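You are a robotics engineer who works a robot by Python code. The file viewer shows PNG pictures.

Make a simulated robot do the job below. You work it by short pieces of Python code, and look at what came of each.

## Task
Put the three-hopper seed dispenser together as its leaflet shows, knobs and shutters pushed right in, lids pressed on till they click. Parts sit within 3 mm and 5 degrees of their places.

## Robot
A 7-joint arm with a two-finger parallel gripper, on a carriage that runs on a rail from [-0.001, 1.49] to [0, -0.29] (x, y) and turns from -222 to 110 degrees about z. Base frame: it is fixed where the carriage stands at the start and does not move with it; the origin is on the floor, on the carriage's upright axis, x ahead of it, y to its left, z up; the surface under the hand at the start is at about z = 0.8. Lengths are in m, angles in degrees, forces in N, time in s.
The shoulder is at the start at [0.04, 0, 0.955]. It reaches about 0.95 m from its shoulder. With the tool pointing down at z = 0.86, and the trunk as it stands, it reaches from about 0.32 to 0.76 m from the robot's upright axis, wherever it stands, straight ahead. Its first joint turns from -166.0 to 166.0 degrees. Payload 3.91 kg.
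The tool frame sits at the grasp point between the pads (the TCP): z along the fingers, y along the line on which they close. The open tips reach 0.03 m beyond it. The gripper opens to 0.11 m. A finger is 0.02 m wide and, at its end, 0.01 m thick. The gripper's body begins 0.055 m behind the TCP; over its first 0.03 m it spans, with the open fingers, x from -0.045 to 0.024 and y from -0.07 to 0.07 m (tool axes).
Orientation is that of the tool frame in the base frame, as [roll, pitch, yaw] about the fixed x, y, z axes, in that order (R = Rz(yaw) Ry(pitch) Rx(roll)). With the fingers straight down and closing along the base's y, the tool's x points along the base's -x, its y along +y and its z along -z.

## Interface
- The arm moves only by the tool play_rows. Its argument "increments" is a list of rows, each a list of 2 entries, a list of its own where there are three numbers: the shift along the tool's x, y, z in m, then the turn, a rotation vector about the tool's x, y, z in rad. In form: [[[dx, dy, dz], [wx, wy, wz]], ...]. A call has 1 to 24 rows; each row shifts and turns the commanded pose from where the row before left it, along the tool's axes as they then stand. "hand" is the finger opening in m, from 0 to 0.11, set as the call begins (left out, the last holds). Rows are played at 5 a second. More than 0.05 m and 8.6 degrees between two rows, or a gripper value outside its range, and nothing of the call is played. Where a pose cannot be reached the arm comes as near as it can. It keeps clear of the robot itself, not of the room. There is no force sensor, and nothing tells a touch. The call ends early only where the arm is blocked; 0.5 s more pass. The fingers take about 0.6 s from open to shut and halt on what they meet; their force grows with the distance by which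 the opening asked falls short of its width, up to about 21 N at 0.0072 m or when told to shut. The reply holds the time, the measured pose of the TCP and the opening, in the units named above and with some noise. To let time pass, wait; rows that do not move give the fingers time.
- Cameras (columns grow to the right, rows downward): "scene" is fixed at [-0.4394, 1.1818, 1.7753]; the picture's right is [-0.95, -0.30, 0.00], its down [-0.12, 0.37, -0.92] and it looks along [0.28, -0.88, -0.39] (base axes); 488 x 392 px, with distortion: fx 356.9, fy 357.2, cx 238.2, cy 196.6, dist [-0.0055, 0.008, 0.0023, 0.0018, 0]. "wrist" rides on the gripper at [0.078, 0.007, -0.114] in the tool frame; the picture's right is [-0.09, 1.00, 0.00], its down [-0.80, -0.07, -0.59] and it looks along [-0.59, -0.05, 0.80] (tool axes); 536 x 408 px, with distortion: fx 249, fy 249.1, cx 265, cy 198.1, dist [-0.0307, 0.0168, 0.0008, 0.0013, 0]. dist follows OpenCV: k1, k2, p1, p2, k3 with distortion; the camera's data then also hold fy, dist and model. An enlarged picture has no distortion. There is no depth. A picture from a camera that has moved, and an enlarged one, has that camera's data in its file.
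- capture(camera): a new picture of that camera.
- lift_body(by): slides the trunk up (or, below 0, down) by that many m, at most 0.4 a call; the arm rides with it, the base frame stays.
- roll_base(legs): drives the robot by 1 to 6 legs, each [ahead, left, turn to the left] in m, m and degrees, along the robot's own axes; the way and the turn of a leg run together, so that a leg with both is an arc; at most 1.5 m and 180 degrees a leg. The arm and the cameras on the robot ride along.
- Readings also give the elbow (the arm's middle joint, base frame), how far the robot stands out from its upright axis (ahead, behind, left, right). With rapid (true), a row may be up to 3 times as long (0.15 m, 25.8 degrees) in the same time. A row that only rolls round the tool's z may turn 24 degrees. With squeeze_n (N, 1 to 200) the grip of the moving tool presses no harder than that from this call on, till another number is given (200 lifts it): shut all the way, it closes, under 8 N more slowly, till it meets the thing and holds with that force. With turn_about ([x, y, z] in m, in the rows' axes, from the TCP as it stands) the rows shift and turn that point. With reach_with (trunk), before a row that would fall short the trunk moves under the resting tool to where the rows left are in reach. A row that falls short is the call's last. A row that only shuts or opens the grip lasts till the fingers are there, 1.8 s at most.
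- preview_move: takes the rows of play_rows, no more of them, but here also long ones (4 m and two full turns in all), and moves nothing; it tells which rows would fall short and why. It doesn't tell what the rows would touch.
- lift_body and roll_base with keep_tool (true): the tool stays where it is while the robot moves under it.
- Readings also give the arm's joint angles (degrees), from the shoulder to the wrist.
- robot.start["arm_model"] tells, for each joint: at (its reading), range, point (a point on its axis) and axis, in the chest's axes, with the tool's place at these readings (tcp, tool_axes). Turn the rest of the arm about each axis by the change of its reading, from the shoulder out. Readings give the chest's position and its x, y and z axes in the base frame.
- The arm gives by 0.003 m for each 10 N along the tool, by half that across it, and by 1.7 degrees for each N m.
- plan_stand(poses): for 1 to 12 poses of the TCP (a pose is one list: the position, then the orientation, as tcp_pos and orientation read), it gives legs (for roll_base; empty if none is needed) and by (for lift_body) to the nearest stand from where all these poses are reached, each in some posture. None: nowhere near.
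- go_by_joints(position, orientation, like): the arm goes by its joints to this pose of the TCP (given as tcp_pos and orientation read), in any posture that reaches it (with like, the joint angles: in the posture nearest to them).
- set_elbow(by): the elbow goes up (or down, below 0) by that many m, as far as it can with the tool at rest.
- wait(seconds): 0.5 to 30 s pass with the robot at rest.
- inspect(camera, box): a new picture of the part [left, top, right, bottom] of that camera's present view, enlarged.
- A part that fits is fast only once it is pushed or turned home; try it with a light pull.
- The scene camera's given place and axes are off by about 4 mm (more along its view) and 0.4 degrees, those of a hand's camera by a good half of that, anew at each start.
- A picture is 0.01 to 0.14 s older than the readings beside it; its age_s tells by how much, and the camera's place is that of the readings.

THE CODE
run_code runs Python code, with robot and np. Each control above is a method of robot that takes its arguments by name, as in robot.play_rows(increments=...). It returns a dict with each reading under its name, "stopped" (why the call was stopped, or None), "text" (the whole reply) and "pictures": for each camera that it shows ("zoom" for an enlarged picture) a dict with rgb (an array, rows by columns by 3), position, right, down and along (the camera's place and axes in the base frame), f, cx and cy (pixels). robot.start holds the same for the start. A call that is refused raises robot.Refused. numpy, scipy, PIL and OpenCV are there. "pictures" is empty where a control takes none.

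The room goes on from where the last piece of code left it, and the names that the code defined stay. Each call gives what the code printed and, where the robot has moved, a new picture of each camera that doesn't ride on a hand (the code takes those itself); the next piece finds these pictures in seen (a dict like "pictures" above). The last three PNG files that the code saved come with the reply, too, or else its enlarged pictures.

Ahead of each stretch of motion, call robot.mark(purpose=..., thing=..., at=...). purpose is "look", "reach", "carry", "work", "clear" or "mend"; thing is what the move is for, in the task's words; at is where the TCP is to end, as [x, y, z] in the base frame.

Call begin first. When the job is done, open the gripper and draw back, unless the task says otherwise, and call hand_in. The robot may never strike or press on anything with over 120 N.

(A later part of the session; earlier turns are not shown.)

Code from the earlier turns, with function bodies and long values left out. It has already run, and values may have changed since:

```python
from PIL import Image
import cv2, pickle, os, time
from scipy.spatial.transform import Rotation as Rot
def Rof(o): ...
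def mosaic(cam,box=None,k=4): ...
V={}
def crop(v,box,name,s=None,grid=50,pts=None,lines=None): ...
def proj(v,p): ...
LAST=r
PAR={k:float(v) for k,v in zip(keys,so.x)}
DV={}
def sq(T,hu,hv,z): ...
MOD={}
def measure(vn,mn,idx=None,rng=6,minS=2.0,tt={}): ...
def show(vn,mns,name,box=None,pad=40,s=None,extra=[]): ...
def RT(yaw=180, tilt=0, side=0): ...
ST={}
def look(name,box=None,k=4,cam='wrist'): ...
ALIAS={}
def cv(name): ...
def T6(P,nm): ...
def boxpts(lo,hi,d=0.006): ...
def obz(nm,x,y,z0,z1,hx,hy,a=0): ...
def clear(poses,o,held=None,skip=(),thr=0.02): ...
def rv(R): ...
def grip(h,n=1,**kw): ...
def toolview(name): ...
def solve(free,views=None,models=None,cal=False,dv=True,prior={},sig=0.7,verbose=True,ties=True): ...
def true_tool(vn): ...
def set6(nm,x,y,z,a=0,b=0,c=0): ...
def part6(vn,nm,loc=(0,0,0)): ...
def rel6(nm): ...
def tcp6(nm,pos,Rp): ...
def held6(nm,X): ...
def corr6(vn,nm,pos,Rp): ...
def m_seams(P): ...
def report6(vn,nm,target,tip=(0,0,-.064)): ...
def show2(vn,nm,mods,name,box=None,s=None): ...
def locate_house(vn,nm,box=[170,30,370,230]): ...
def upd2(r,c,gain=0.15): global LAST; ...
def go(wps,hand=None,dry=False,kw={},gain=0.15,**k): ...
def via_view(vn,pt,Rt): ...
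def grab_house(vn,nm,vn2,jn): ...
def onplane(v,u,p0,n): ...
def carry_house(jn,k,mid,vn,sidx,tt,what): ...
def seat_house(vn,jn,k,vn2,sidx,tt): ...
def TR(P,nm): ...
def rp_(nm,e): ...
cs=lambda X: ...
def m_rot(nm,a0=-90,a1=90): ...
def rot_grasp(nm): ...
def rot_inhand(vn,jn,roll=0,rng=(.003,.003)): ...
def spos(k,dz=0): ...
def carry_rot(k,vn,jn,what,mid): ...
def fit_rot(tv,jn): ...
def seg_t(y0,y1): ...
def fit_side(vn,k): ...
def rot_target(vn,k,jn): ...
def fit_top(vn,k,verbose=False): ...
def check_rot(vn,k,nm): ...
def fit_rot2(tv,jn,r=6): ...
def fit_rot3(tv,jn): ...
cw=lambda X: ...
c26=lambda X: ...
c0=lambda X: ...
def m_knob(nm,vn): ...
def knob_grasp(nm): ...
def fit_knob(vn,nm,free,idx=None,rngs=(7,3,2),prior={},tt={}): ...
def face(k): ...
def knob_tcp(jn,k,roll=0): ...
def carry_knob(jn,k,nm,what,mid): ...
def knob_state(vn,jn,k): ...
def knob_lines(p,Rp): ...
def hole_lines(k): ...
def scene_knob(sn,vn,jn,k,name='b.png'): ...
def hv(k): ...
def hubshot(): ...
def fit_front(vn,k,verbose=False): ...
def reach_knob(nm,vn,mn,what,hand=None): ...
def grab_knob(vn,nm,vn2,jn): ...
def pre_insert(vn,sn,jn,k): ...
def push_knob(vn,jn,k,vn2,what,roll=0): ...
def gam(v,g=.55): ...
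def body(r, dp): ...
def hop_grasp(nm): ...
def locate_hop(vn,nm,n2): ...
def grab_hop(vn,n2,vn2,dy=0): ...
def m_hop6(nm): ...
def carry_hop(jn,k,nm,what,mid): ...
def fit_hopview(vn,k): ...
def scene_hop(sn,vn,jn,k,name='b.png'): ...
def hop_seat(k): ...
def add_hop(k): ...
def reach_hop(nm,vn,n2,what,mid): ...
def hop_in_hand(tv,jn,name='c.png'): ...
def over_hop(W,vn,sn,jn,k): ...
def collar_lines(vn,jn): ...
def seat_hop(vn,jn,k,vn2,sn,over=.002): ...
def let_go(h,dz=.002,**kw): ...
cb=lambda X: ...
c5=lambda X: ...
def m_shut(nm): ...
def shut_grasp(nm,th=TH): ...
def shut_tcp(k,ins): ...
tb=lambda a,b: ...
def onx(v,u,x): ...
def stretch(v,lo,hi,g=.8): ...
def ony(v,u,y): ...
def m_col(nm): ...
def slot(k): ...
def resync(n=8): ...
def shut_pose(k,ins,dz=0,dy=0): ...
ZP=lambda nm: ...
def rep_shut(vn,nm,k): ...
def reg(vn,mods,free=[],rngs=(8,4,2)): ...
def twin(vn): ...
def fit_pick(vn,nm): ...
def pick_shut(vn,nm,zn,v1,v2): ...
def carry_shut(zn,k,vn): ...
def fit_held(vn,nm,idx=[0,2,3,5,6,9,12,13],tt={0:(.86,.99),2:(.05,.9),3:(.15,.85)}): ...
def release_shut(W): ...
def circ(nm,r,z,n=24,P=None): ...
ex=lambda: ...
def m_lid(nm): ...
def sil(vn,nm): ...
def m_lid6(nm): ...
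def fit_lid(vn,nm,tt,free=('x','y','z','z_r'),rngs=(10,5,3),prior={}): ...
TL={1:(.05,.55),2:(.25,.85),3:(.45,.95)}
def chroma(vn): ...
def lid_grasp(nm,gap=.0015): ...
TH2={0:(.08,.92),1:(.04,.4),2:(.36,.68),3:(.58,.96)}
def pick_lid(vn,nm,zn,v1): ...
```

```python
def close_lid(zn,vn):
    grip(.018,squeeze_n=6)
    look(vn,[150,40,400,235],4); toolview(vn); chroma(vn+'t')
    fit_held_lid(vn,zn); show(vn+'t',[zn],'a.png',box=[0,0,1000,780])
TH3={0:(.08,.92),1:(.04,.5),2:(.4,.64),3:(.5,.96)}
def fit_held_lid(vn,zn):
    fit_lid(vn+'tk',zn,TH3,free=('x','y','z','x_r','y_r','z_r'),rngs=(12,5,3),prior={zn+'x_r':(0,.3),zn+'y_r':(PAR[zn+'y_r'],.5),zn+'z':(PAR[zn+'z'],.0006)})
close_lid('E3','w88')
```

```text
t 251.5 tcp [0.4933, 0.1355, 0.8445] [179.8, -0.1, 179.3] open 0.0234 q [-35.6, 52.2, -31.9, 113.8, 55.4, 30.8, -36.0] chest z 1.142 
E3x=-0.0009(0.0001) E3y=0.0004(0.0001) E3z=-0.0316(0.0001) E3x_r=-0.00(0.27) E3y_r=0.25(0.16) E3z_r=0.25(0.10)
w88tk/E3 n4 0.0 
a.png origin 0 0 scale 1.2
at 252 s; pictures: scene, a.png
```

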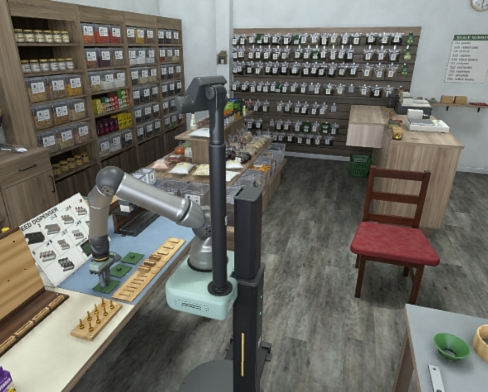

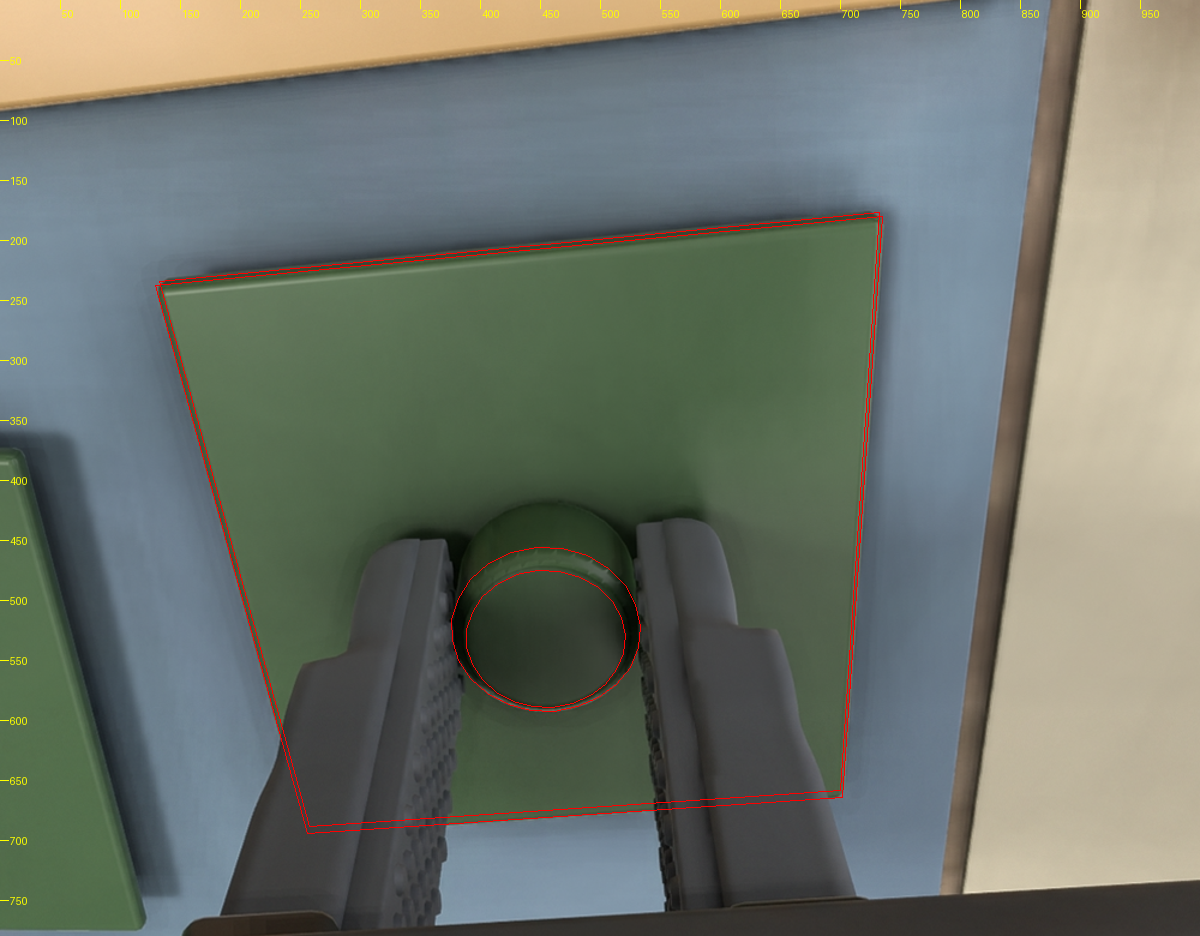

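```python
def lid_home(k): c=slot(k); return np.array([c[0]+.033,c[1],1.0930+.004])
robot.mark(purpose='carry',thing='lid',at=(lid_home(-1)+[0,0,.0316]).round(4).tolist())
wp=[(ST['p']+[0,0,.04],None,.025),(np.array([.505,.09,1.0]),RT(180))]
go(wp,hand=.012,kw=dict(squeeze_n=20))
y0=LAST['chest position'][1]
r=robot.roll_base(legs=[[0,-.29-y0,0]]); body(r,np.array([0,r['chest position'][1]-y0,0])); print(r['chest position'])
LP=boxpts([-.0424,-.0424,-.012],[.0424,.0424,0],.004)
ph,Rh=tcp6('E3',lid_home(-1)+[0,0,.020],Rof([0,0,.15])); print(ph)
wp=[(np.array([.565,-.50,1.157]),Rh),(ph+[-.04,.005,.006],Rh),(ph,Rh,.02)]
cm=go(wp,dry=True); clear(cm,.024,held=held6('E3',LP))
```

```text
t 253.6 tcp [0.5053, 0.0897, 0.9998] [179.7, -0.1, 179.7] open 0.0228 q [-41.4, 36.8, -48.0, 113.3, 37.9, 46.9, -28.3] chest z 1.1403 
   meas-cmd [ 0.3 -0.3 -0.2] [ 0.3  0.1 -0.3]
t 255.7 tcp [0.5052, -0.2593, 0.9998] [179.9, 0.1, -179.5] open 0.0228 q [-41.6, 36.8, -48.0, 113.3, 37.6, 46.6, -28.4] chest z 1.1397 
   meas-pred [ 0.2  3.2 -0.2] [ 0.06 -0.11  0.55] [-0.585, 0.005] [-0.0027, -0.2862, -0.2]
[0.0006, -0.2903, 1.1397]
[ 0.6875 -0.5589  1.1486]
14 every row is in reach
clear(14 rows): held-U-1 12@13, held-U0 19@10
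at 256 s; pictures: scene
```

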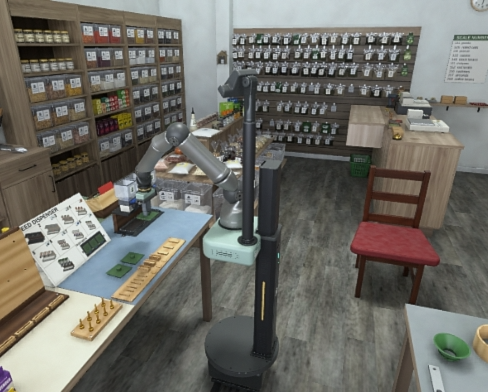

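```python
go(wp)
look('w89',[60,0,536,240],4); toolview('w89'); chroma('w89t')
for k,nm in((-1,'Um'),(0,'U0_'),(1,'Up')):
    MOD[nm]=m_hop6(nm); c=lid_home(k); set6(nm,c[0],c[1],1.093,0,0,.15)
UN={-1:'Um',0:'U0_',1:'Up'}
fit_held_lid('w89','E3')
show2('w89','E3',['stand','Um','U0_'],'a.png'); crop(gam(V['w89'],.7),[380,0,1400,700],'b.png'); V['s89']=mosaic('scene',[98,150,178,215],6); crop(V['s89'],[0,0,480,390],'c.png')
```

```text
t 258.8 tcp [0.6897, -0.5555, 1.1494] [-179.9, 0.3, -179.9] open 0.0228 q [10.7, 61.4, -44.7, 32.2, 38.3, 93.7, -33.1] chest z 1.1411 
   meas-cmd [2.2 3.4 0.8] [-0.1  -0.05  0.2 ]
E3x=-0.0011(0.0001) E3y=0.0004(0.0001) E3z=-0.0316(0.0001) E3x_r=-0.00(0.27) E3y_r=0.22(0.16) E3z_r=0.24(0.10)
w89tk/E3 n4 0.0 
a.png origin 0 0 scale 0.63
at 259 s; pictures: scene, a.png, b.png, c.png
```

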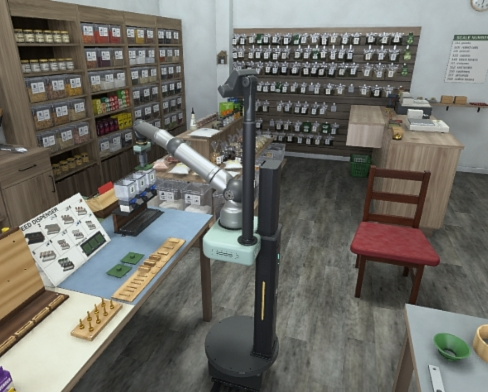

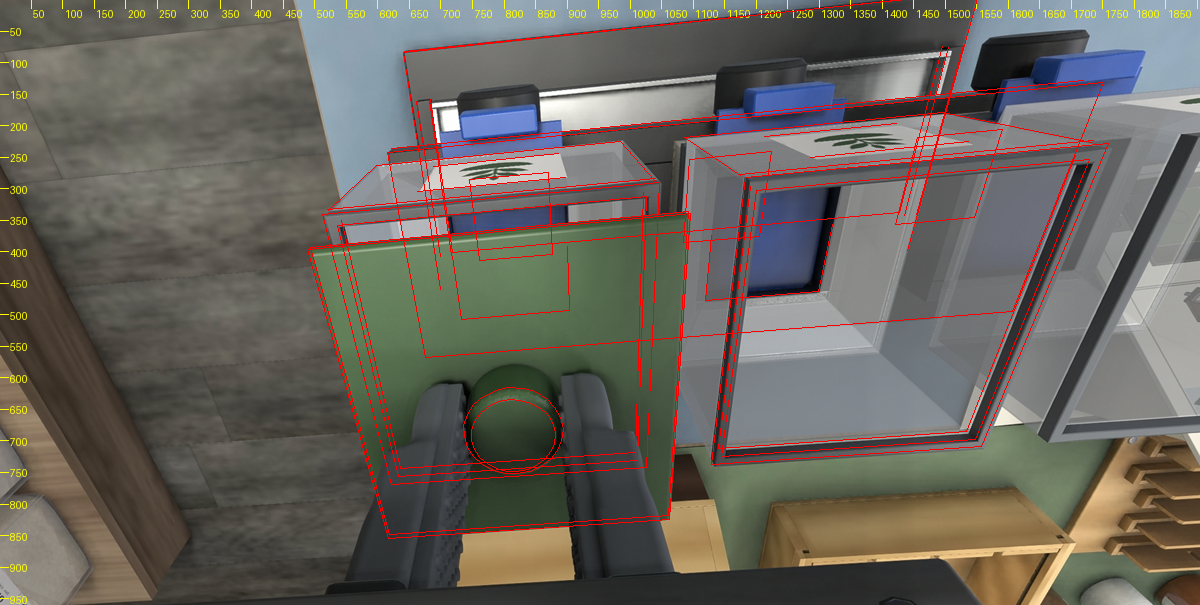

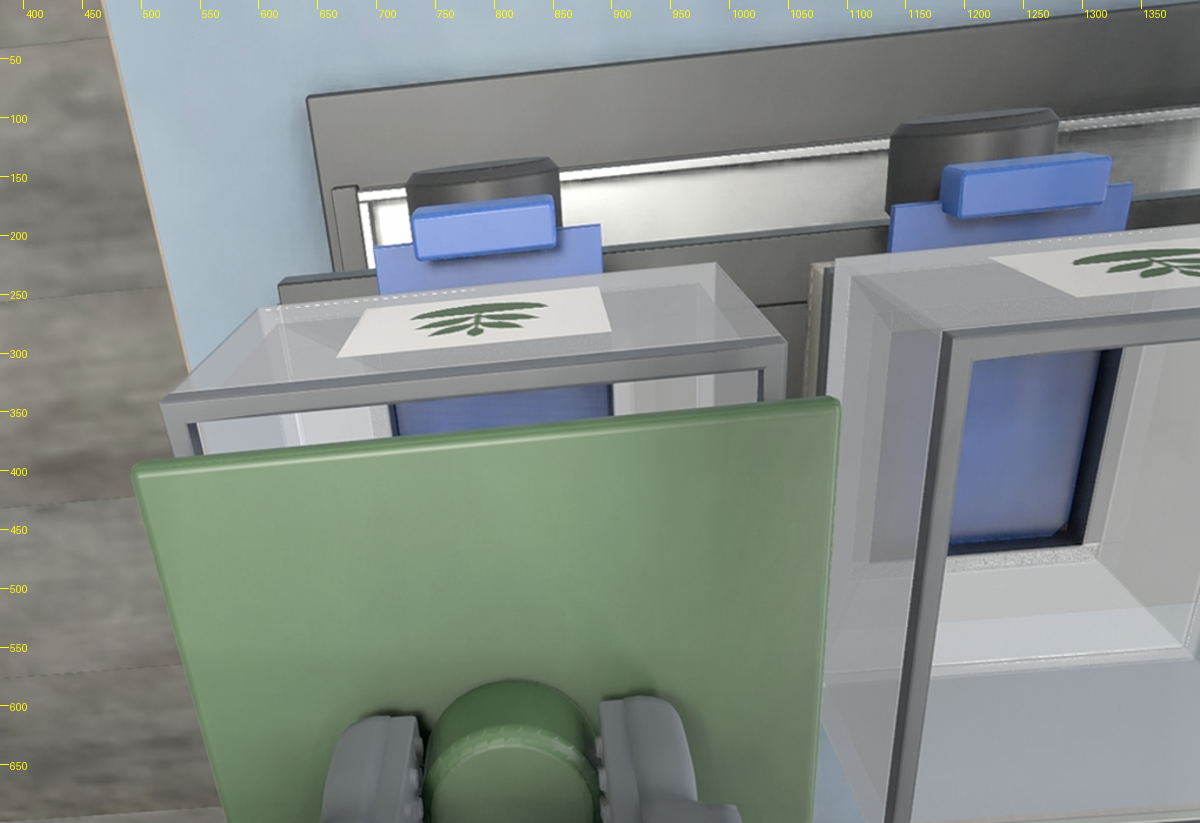

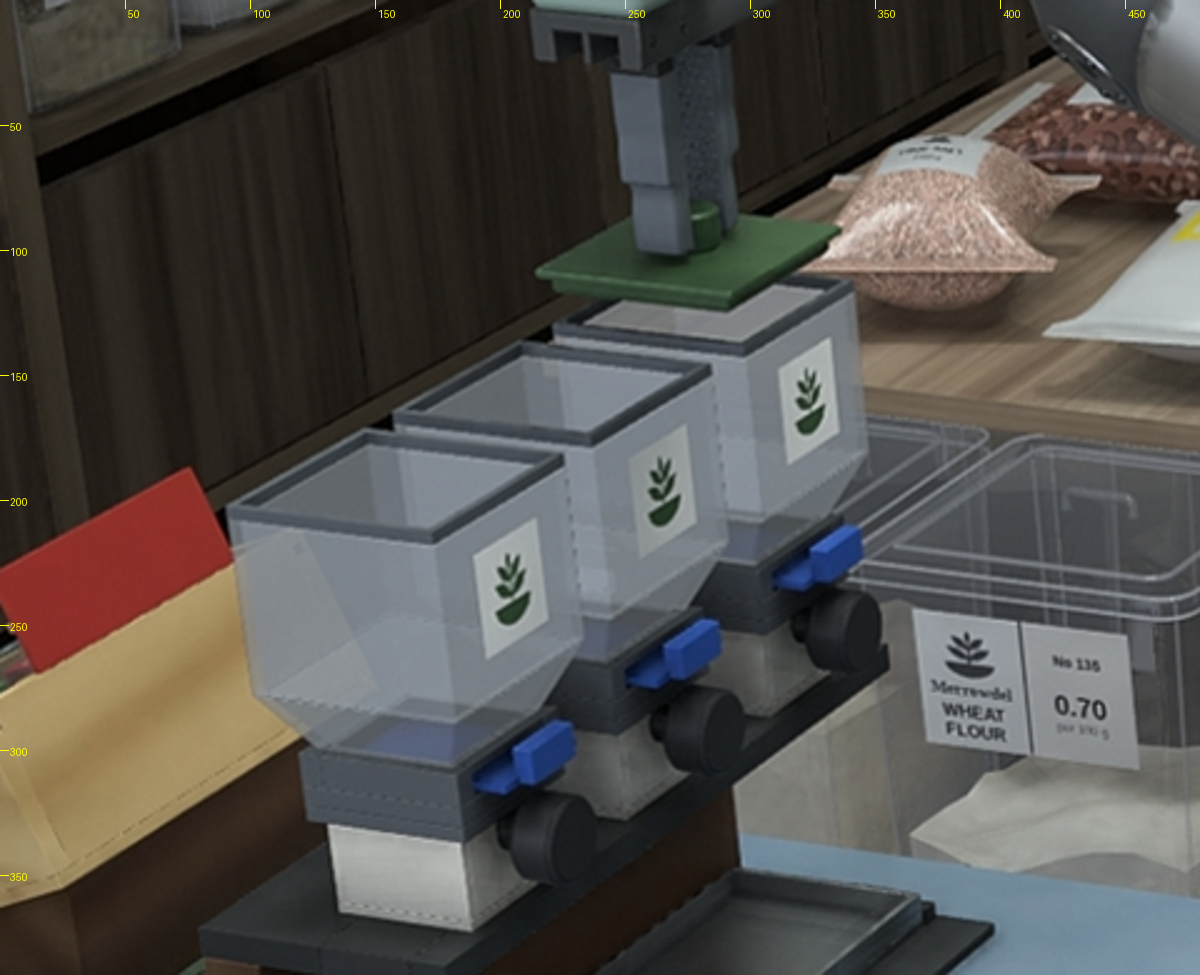

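```python
def hopfit(vn,mods,hops,rngs=(9,4,2.5)):
    fr=[h+c for h in hops for c in('x','y','z','z_r')]
    pr={}
    for h in hops: pr.update({h+'z':(1.093,.0004),h+'x':(PAR[h+'x'],.001),h+'y':(PAR[h+'y'],.001),h+'z_r':(.15,.7)})
    for g in rngs:
        for m,(idx,tt) in mods.items(): measure(vn,m,idx,rng=g,tt=tt)
        solve(fr,views=[vn],models=list(mods),ties=False,prior=pr,verbose=g==rngs[-1])
    print('DV',(DV[vn]*1000).round(1),'view-cmd',((true_tool(vn)[0]-ST['cp'])*1000).round(1),np.degrees(rv(true_tool(vn)[1]@ST['cR'].T)).round(2))
def lid_target(k,dz=0): nm=UN[k]; return np.array([PAR[nm+'x'],PAR[nm+'y'],PAR[nm+'z']+.0038+dz]),Rof([0,0,PAR[nm+'z_r']])
def rep_lid(vn,zn,k):
    c,Rc=lid_target(k); f,Rp=part6(vn,zn); print('lid off',((f-c)*1000).round(1),'ang',Rot.from_matrix(Rp@Rc.T).as_euler('xyz',degrees=True).round(2))
mods={'stand':([16,18,12],{16:(.02,.7),18:(.72,.98),12:seg_t(-.06,-.03)}),
      'Um':([0,4,1,3,11],{1:(.01,.07),3:(.92,.99),4:(.05,.95)}),'U0_':([0,1,2,3,4,5,6,7],{})}
hopfit('w89',mods,['Um','U0_']); rep_lid('w89','E3',-1)
show('w89',['Um'],'a.png',box=[490,230,1100,450]); show('w89',['U0_'],'b.png',box=[1060,150,1800,780])
```

```text
Umx=0.6868(0.0002) Umy=-0.5578(0.0003) Umz=1.0930(0.0003) Umz_r=0.19(0.11) U0_x=0.6884(0.0002) U0_y=-0.4517(0.0003) U0_z=1.0930(0.0003) U0_z_r=-0.03(0.08)
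w89/stand n3 0.2 ; w89/Um n5 0.4 [0]; w89/U0_ n8 0.2 
DV [ 0.1 -0.   0.1 -1.1  0.6  0.2] view-cmd [2.2 2.4 1.3] [-0.14 -0.19  0.14]
lid off [ 2.4  2.1 21.8] ang [-0.16 -0.22  0.12]
a.png origin 490 230 scale 1.967
b.png origin 1060 150 scale 1.587
at 259 s; pictures: a.png, b.png
```

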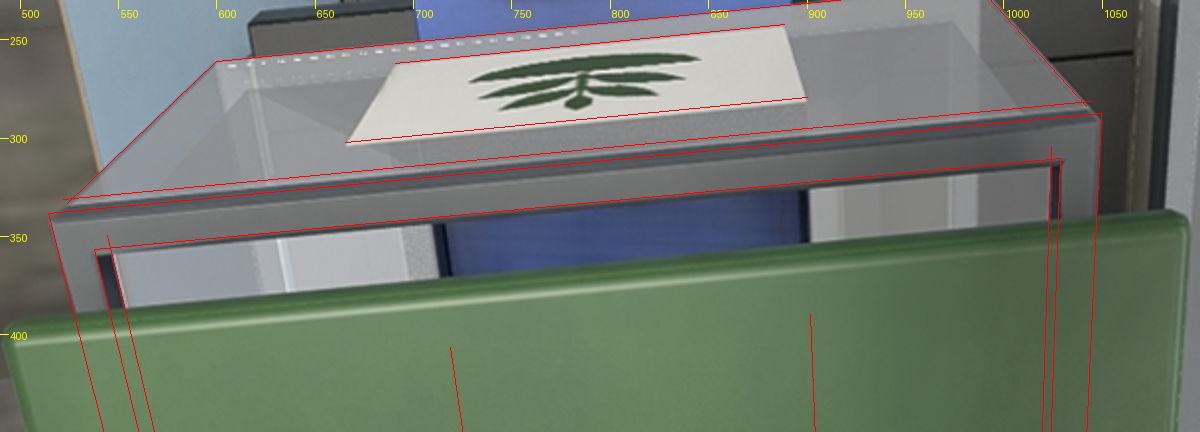

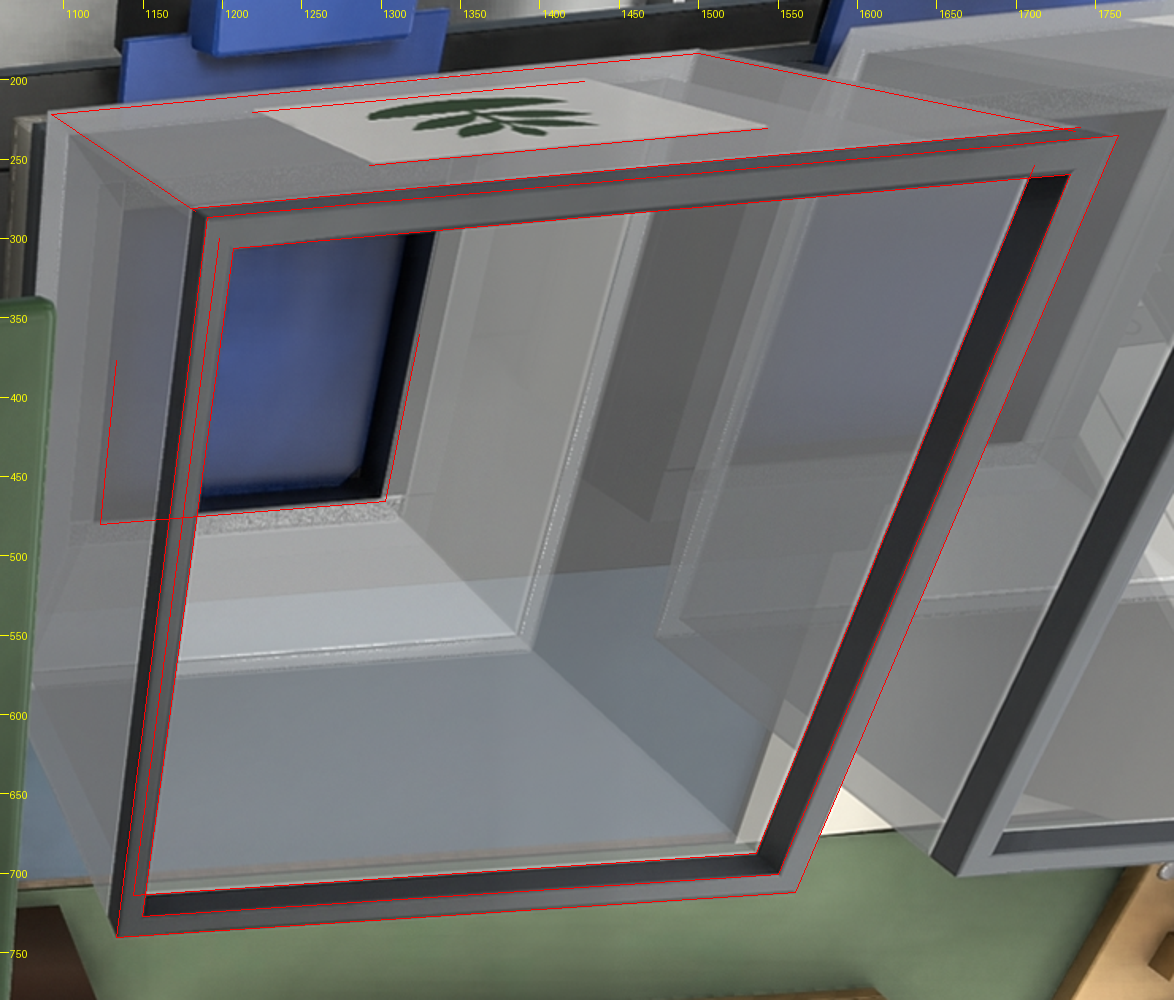

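```python
pa,Ra=corr6('w89','E3',*lid_target(-1,.011)); pb,Rb=corr6('w89','E3',*lid_target(-1,0))
print(((pa-ST['p'])*1000).round(1),((pb-ST['p'])*1000).round(1),np.degrees(rv(Ra@ST['R'].T)).round(2))
go([(pa,Ra,.005),(pb,Rb,.003)],blend=.002,gain=0)
def lid_look(vn,zn,mods,hops=[],box=[60,0,536,240]):
    look(vn,box,4); toolview(vn); chroma(vn+'t'); fit_held_lid(vn,zn); reg(vn,mods,rngs=(9,4,2.5))
modsF={'stand':([18,16],{16:(.02,.25),18:(.72,.98)}),'U0_':([0,1,2,3,4,5,6,7],{})}
lid_look('w90','E3',modsF); rep_lid('w90','E3',-1)
show2('w90','E3',['stand','Um','U0_'],'a.png'); crop(gam(V['w90'],.7),[400,100,1200,500],'b.png'); V['s90']=mosaic('scene',[98,150,178,215],6); crop(V['s90'],[200,60,400,220],'c.png')
```

```text
[ -2.3  -2.2 -10.8] [ -2.3  -2.2 -21.8] [ 0.16  0.22 -0.12]
t 260.3 tcp [0.6858, -0.5567, 1.1296] [-179.8, 0.4, -179.8] open 0.0228 q [9.2, 60.7, -44.5, 37.8, 37.8, 89.9, -34.9] chest z 1.1413 
   meas-cmd [0.2 3.9 2.6] [-0.34 -0.37  0.39]
E3x=-0.0012(0.0001) E3y=0.0006(0.0001) E3z=-0.0313(0.0001) E3x_r=-0.02(0.27) E3y_r=0.66(0.16) E3z_r=0.15(0.10)
w90tk/E3 n4 0.1 

w90/stand n2 0.2 ; w90/U0_ n7 0.3 
DV [-0.3  0.   0.1 -0.3  0.5  1.1] view-cmd [1.6 3.1 4.1] [-0.29 -0.4   0.27]
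lid off [-0.6  0.8  3. ] ang [-0.17  0.22  0.05]
a.png origin 0 0 scale 0.63
at 260 s; pictures: scene, a.png, b.png, c.png
```

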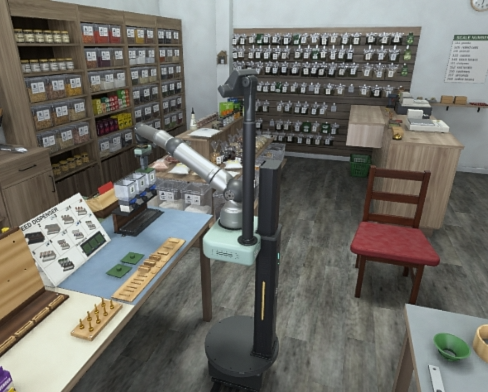

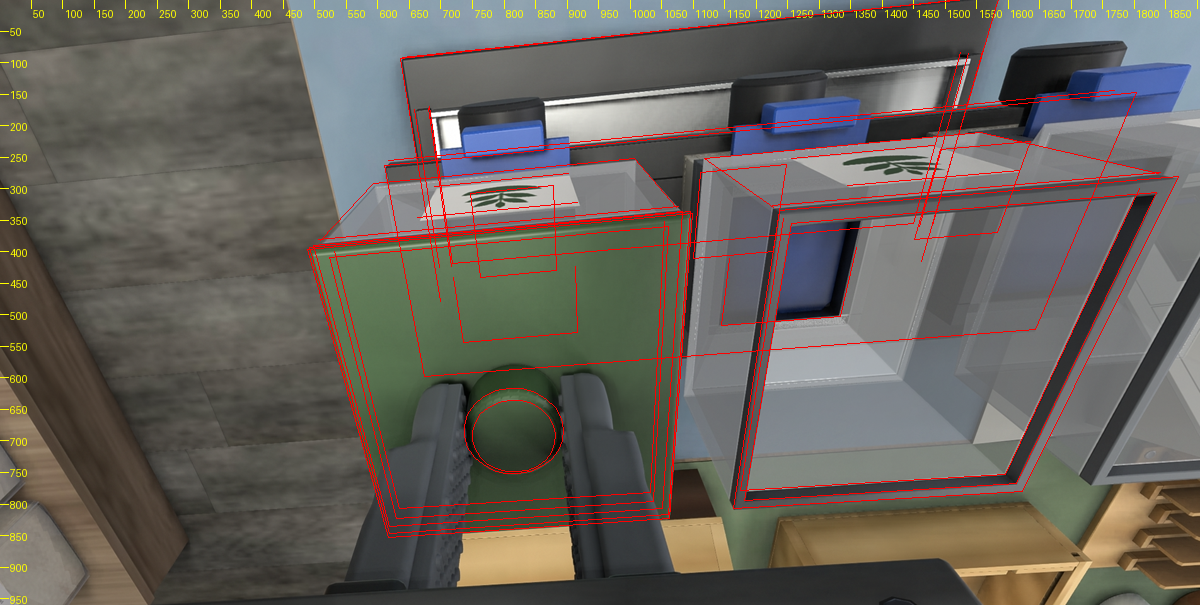

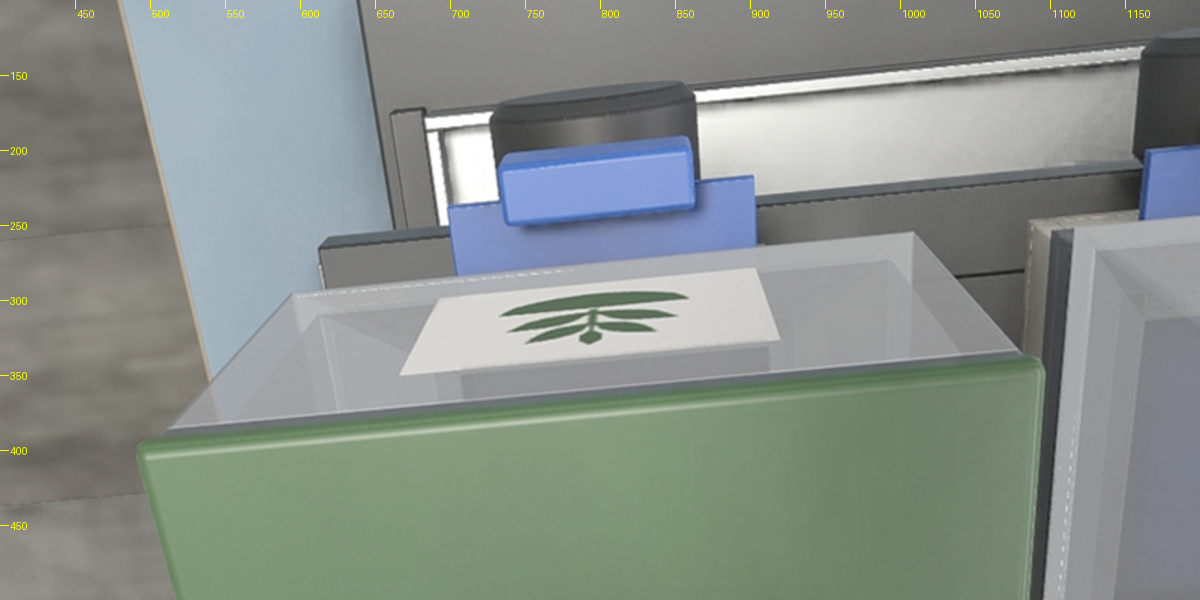

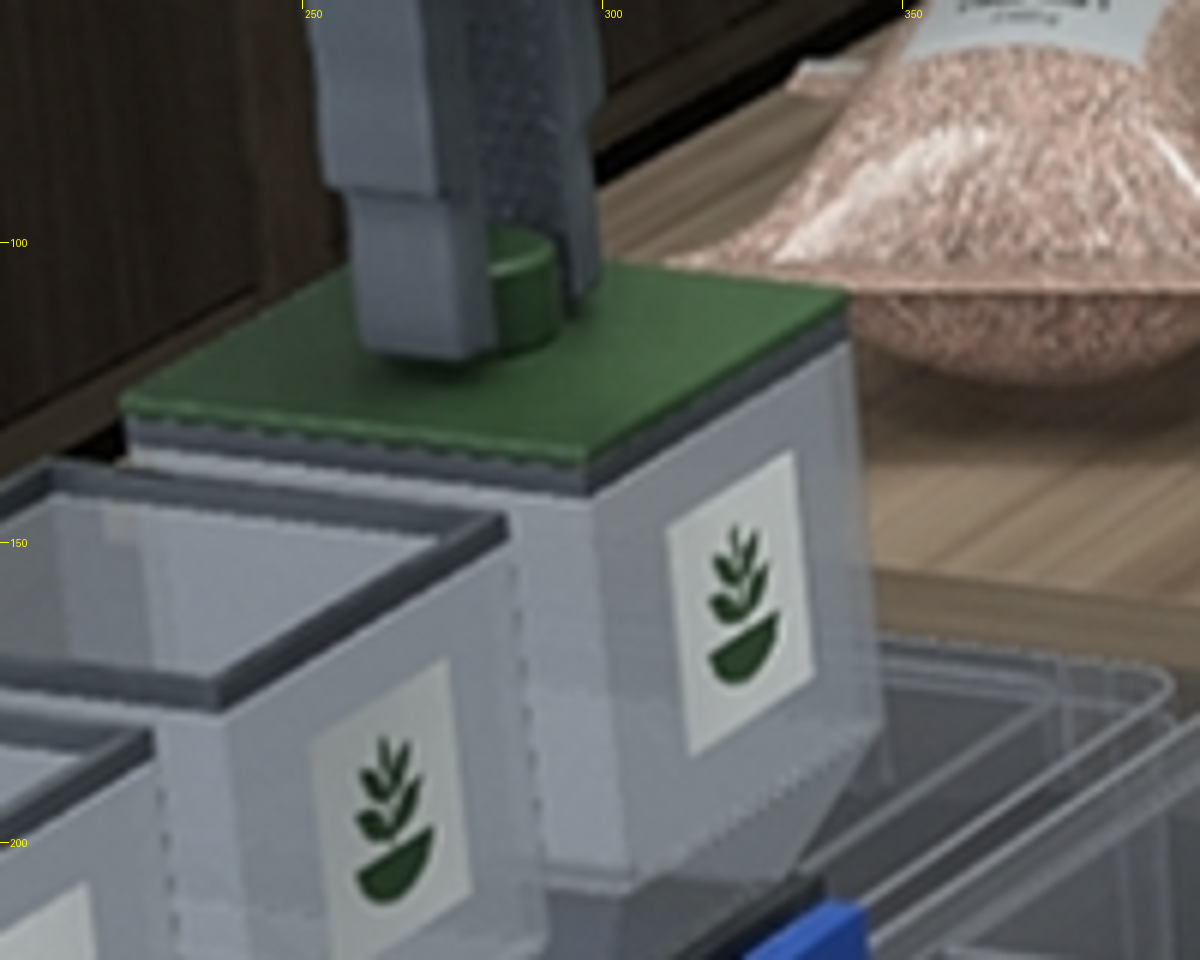

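```python
pp=ST['p']+[.0002,-.0003,-.008]
robot.mark(purpose='work',thing='lid',at=(lid_target(-1)[0]+[0,0,.031]).round(4).tolist())
go([(pp,ST['R'],.002)],gain=0)
lid_look('w91','E3',modsF); rep_lid('w91','E3',-1)
crop(gam(V['w91'],.7),[400,100,1200,500],'b.png'); V['s91']=mosaic('scene',[98,150,178,215],6); crop(V['s91'],[200,60,400,220],'c.png')
```

```text
t 261.7 tcp [0.6861, -0.5571, 1.1294] [-179.9, 0.7, -179.7] open 0.0228 q [9.3, 60.8, -44.3, 37.7, 37.8, 89.7, -35.0] chest z 1.1413 
   meas-cmd [ 0.3  3.8 10.4] [-0.24 -0.67  0.48]
E3x=-0.0013(0.0001) E3y=0.0007(0.0001) E3z=-0.0311(0.0001) E3x_r=-0.00(0.27) E3y_r=1.08(0.16) E3z_r=0.05(0.11)
w91tk/E3 n4 0.1 

w91/stand n2 0.1 ; w91/U0_ n8 0.3 [0]
DV [-0.4  0.6 -0.3 -1.3 -0.5  0. ] view-cmd [ 1.2  2.9 11.9] [-0.3  -0.77  0.36]
lid off [-0.8  0.4  3. ] ang [-0.16  0.28  0.02]
at 262 s; pictures: scene, b.png, c.png
```

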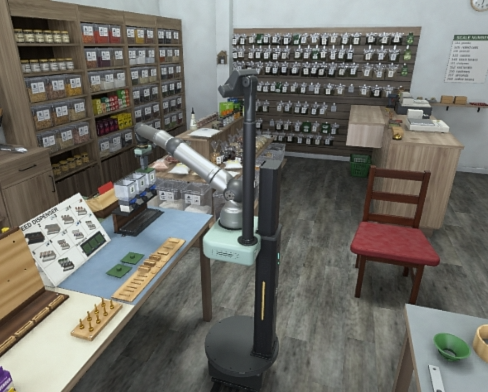

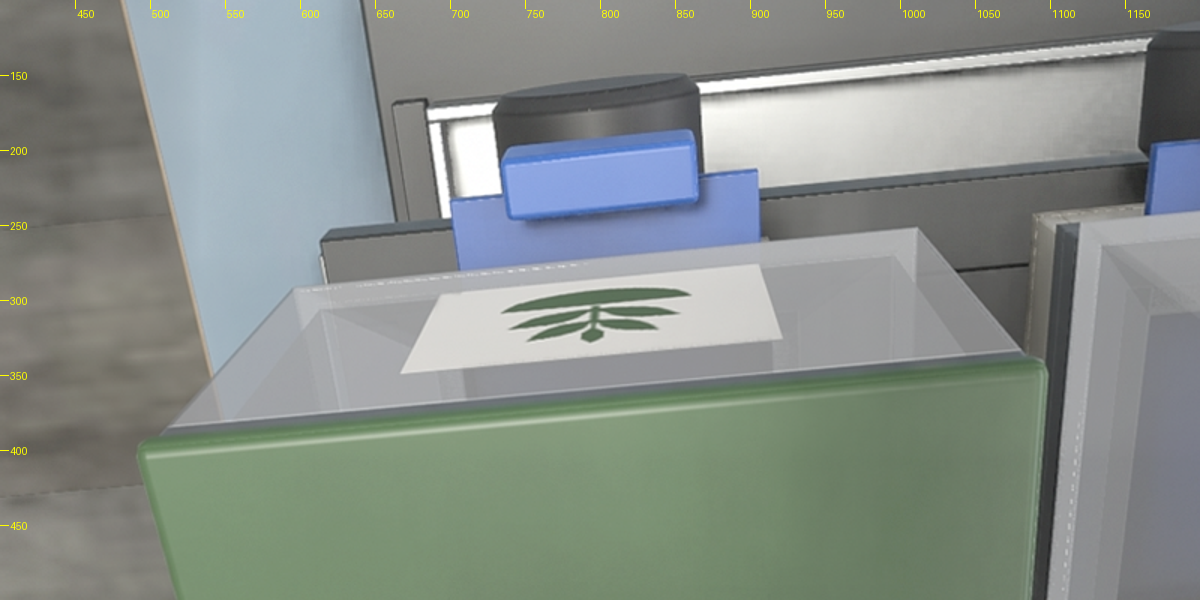

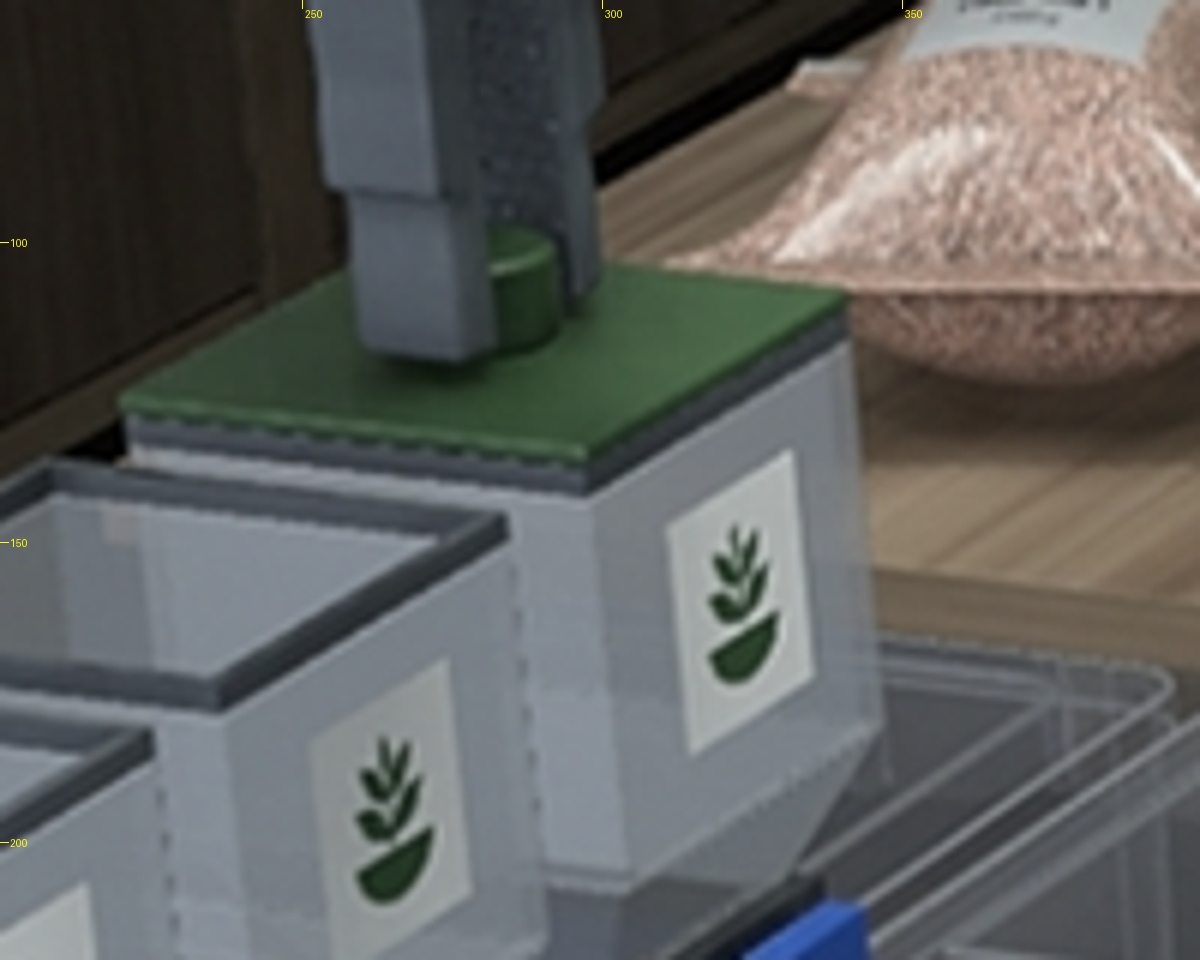

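```python
def scene_avg(box,n=4):
    zs=[robot.inspect(camera='scene',box=box)['pictures']['zoom'] for _ in range(n)]
    z=zs[0]; return dict(rgb=np.mean([q['rgb'] for q in zs],0).astype(np.uint8),P=np.array(z['position']),R=np.array([z['right'],z['down'],z['along']]).T,f=z['f'],cx=z['cx'],cy=z['cy'],cam='scene')
V['s91b']=scene_avg([108,150,168,198]); v=cv('s91b'); print(v['rgb'].shape,v['f']/357)
L=sum([MOD[n](PAR)[:4]+[MOD[n](PAR)[19]] for n in('Um','U0_','Up')],[])
U=proj(v,np.array(L).reshape(-1,3)); print(U.min(0),U.max(0))
crop(gam(v,.7),[190,100,400,230],'a.png',grid=10); crop(gam(v,.7),[60,100,400,300],'b.png',grid=10,lines=L)
c=lid_target(-1)[0]+[-.0423,.0423,0]; print('px per mm',(proj(v,c+[0,0,.001])-proj(v,c)))
```

```text
(392, 488, 3) 8.09187675070028
[ 42.3258 142.4973] [381.8385 297.262 ]
px per mm [-0.1358 -1.3261]
at 262 s; pictures: a.png, b.png
```

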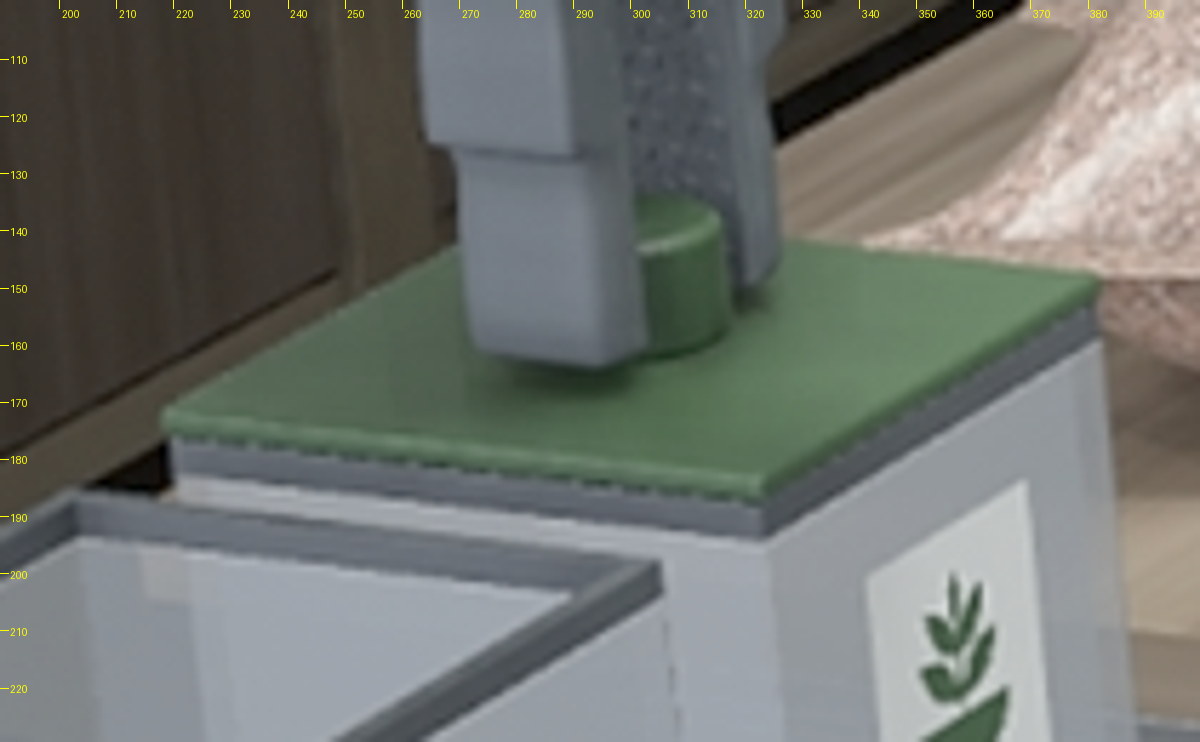

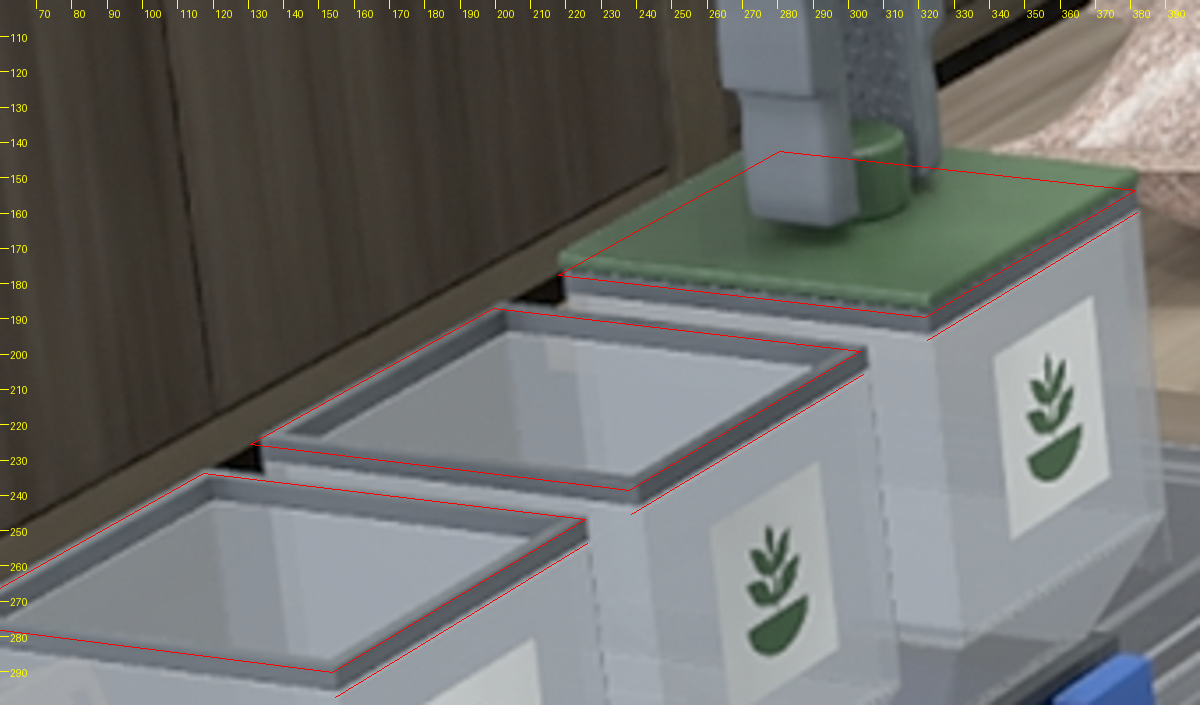

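```python
pl=ST['p']+[-.0004,.0002,.0132]
go([(pl,ST['R'],.004)],gain=0)
lid_look('w92','E3',modsF); rep_lid('w92','E3',-1)
V['s92b']=scene_avg([108,150,178,206],3); V['s92']=mosaic('scene',[98,150,178,215],6)
im=Image.new('RGB',(1280,1000))
for i,n in enumerate(('s91','s92')): im.paste(Image.fromarray(gam(V[n],.7)['rgb'][70:320,210:370]).resize((640,1000),Image.BICUBIC),(640*i,0))
im.save('a.png'); crop(gam(V['w92'],.7),[400,100,1200,500],'b.png')
```

```text
t 262.7 tcp [0.6885, -0.5574, 1.1324] [179.9, 0.1, -179.8] open 0.0228 q [9.9, 61.1, -44.0, 36.0, 37.6, 91.1, -34.3] chest z 1.1404 
   meas-cmd [3.1 3.3 0.2] [-0.04 -0.07  0.39]
E3x=-0.0013(0.0001) E3y=0.0006(0.0001) E3z=-0.0311(0.0001) E3x_r=-0.00(0.27) E3y_r=1.08(0.15) E3z_r=0.04(0.11)
w92tk/E3 n4 0.0 

w92/stand n2 0.4 ; w92/U0_ n8 0.5 
DV [-0.1  0.9  1.1 -0.6 -0.2  0.9] view-cmd [2.4 2.6 1.3] [-0.07 -0.11  0.25]
lid off [-0.2  0.3  5.6] ang [ 0.07  0.94 -0.09]
at 263 s; pictures: scene, a.png, b.png
```

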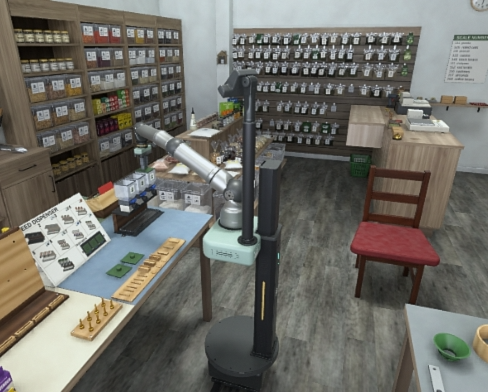

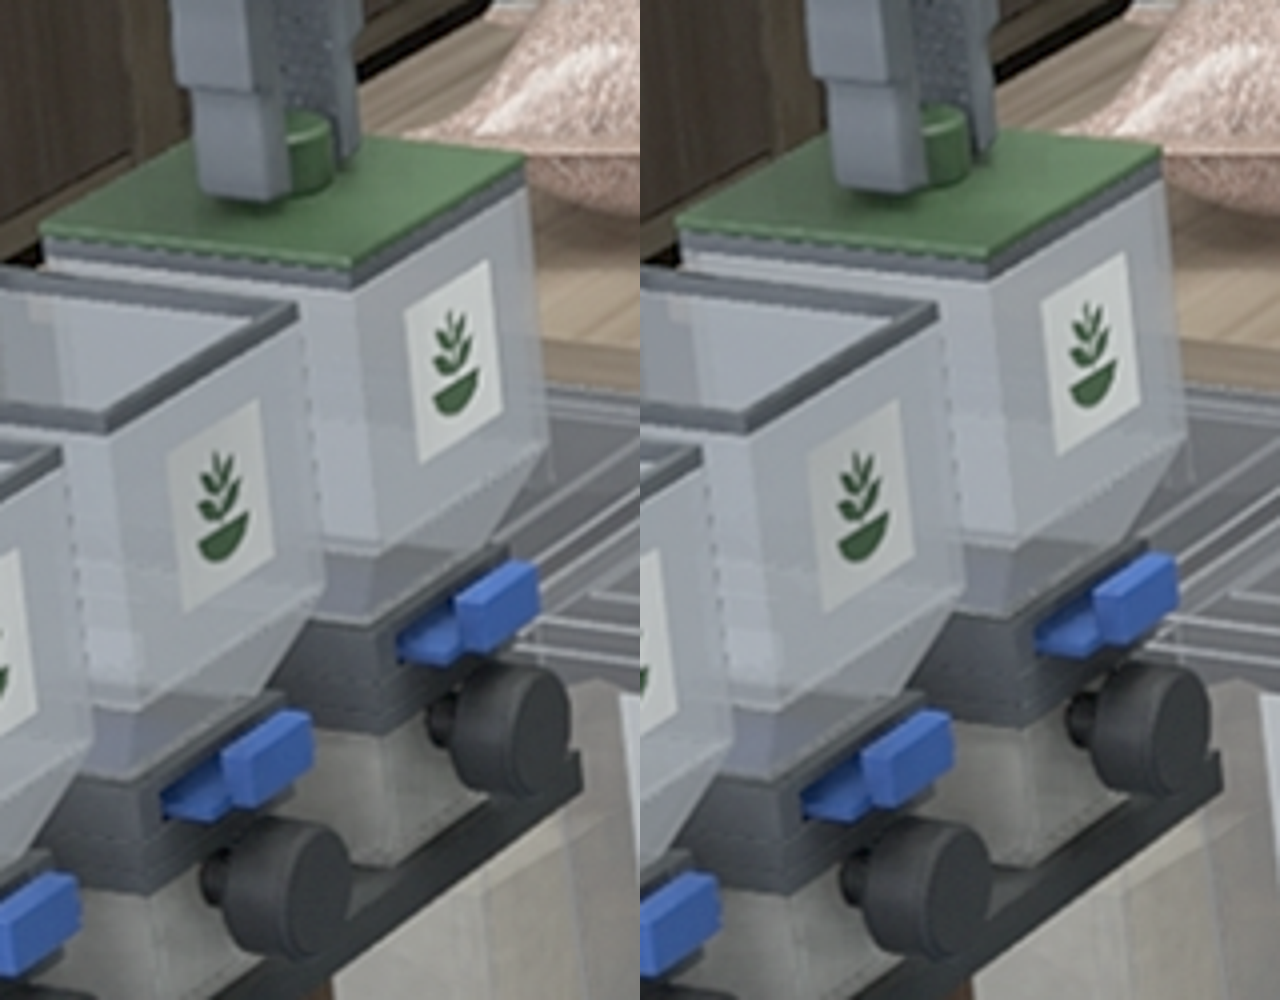

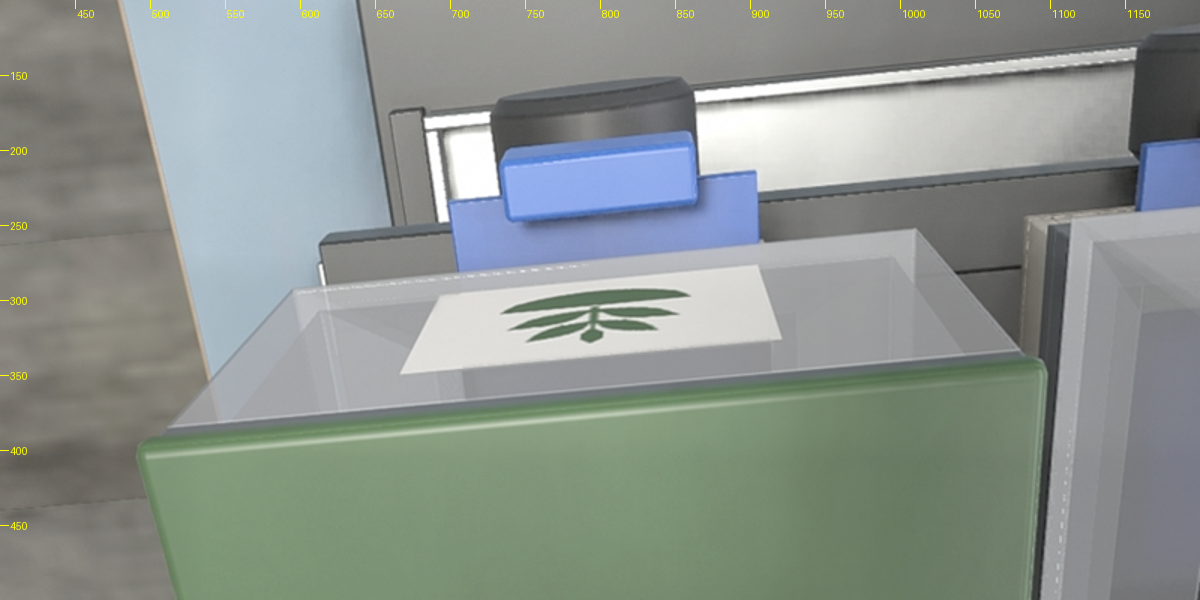

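```python
go([(ST['p']+[-.0003,0,-.0042],ST['R'],.0025)],gain=0)
gl,Rl=lid_grasp('D2'); hov=gl+[0,0,.04]
robot.mark(purpose='clear',thing='lid',at=(ST['p']+[0,0,.025]).round(4).tolist())
let_go(.040,dz=.0016)
p,R=resync(1)
b1=ST['p']+[-.004,0,.026]
wp=[(b1,ST['R'],.02),(np.array([.56,-.50,1.155]),None),(np.array([.515,-.15,.99]),None),(hov+[0,-.02,.035],Rl),(hov,Rl)]
obz('L-1',.687,-.558,1.09,1.097,.043,.043); obz('Lk-1',.687,-.558,1.097,1.113,.012,.012)
cm=go(wp,dry=True,v=.045); clear(cm,.04); print(np.array([c[0] for c in cm]).round(3)[:6])
V['s93']=mosaic('scene',[98,150,178,215],6)
def cmp(names,box,file,g=.7,H=1000):
    l,t,r_,b=box; w=int((r_-l)*H/(b-t)); im=Image.new('RGB',(w*len(names),H))
    for i,n in enumerate(names): im.paste(Image.fromarray(gam(V[n],g)['rgb'][t:b,l:r_]).resize((w,H),Image.BICUBIC),(w*i,0))
    im.save(file)
cmp(('s91','s93'),[210,70,370,320],'a.png')
```

```text
t 263.4 tcp [0.6856, -0.5572, 1.1299] [-179.9, 0.3, -179.8] open 0.0228 q [9.3, 60.7, -44.1, 37.6, 37.5, 90.0, -34.8] chest z 1.1406 
   meas-cmd [0.5 3.5 1.9] [-0.24 -0.27  0.39]
t 263.9 tcp [0.6858, -0.5573, 1.1307] [-179.9, 0.4, -180.0] open 0.0397 q [9.1, 60.4, -44.2, 38.1, 37.4, 89.8, -34.9] chest z 1.1405 
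mean meas - cmd [-0.1  3.4  3.1] [-0.25 -0.25  0.33] std [0. 0. 0.]
20 every row is in reach
clear(20 rows): fing-L-1 5@0, fing-Lk-1 6@0, fing-U-1 10@0
[[ 0.684 -0.56   1.137]
 [ 0.677 -0.558  1.154]
 [ 0.651 -0.545  1.156]
 [ 0.612 -0.526  1.155]
 [ 0.574 -0.503  1.153]
 [ 0.556 -0.466  1.139]]
at 264 s; pictures: scene, a.png
```

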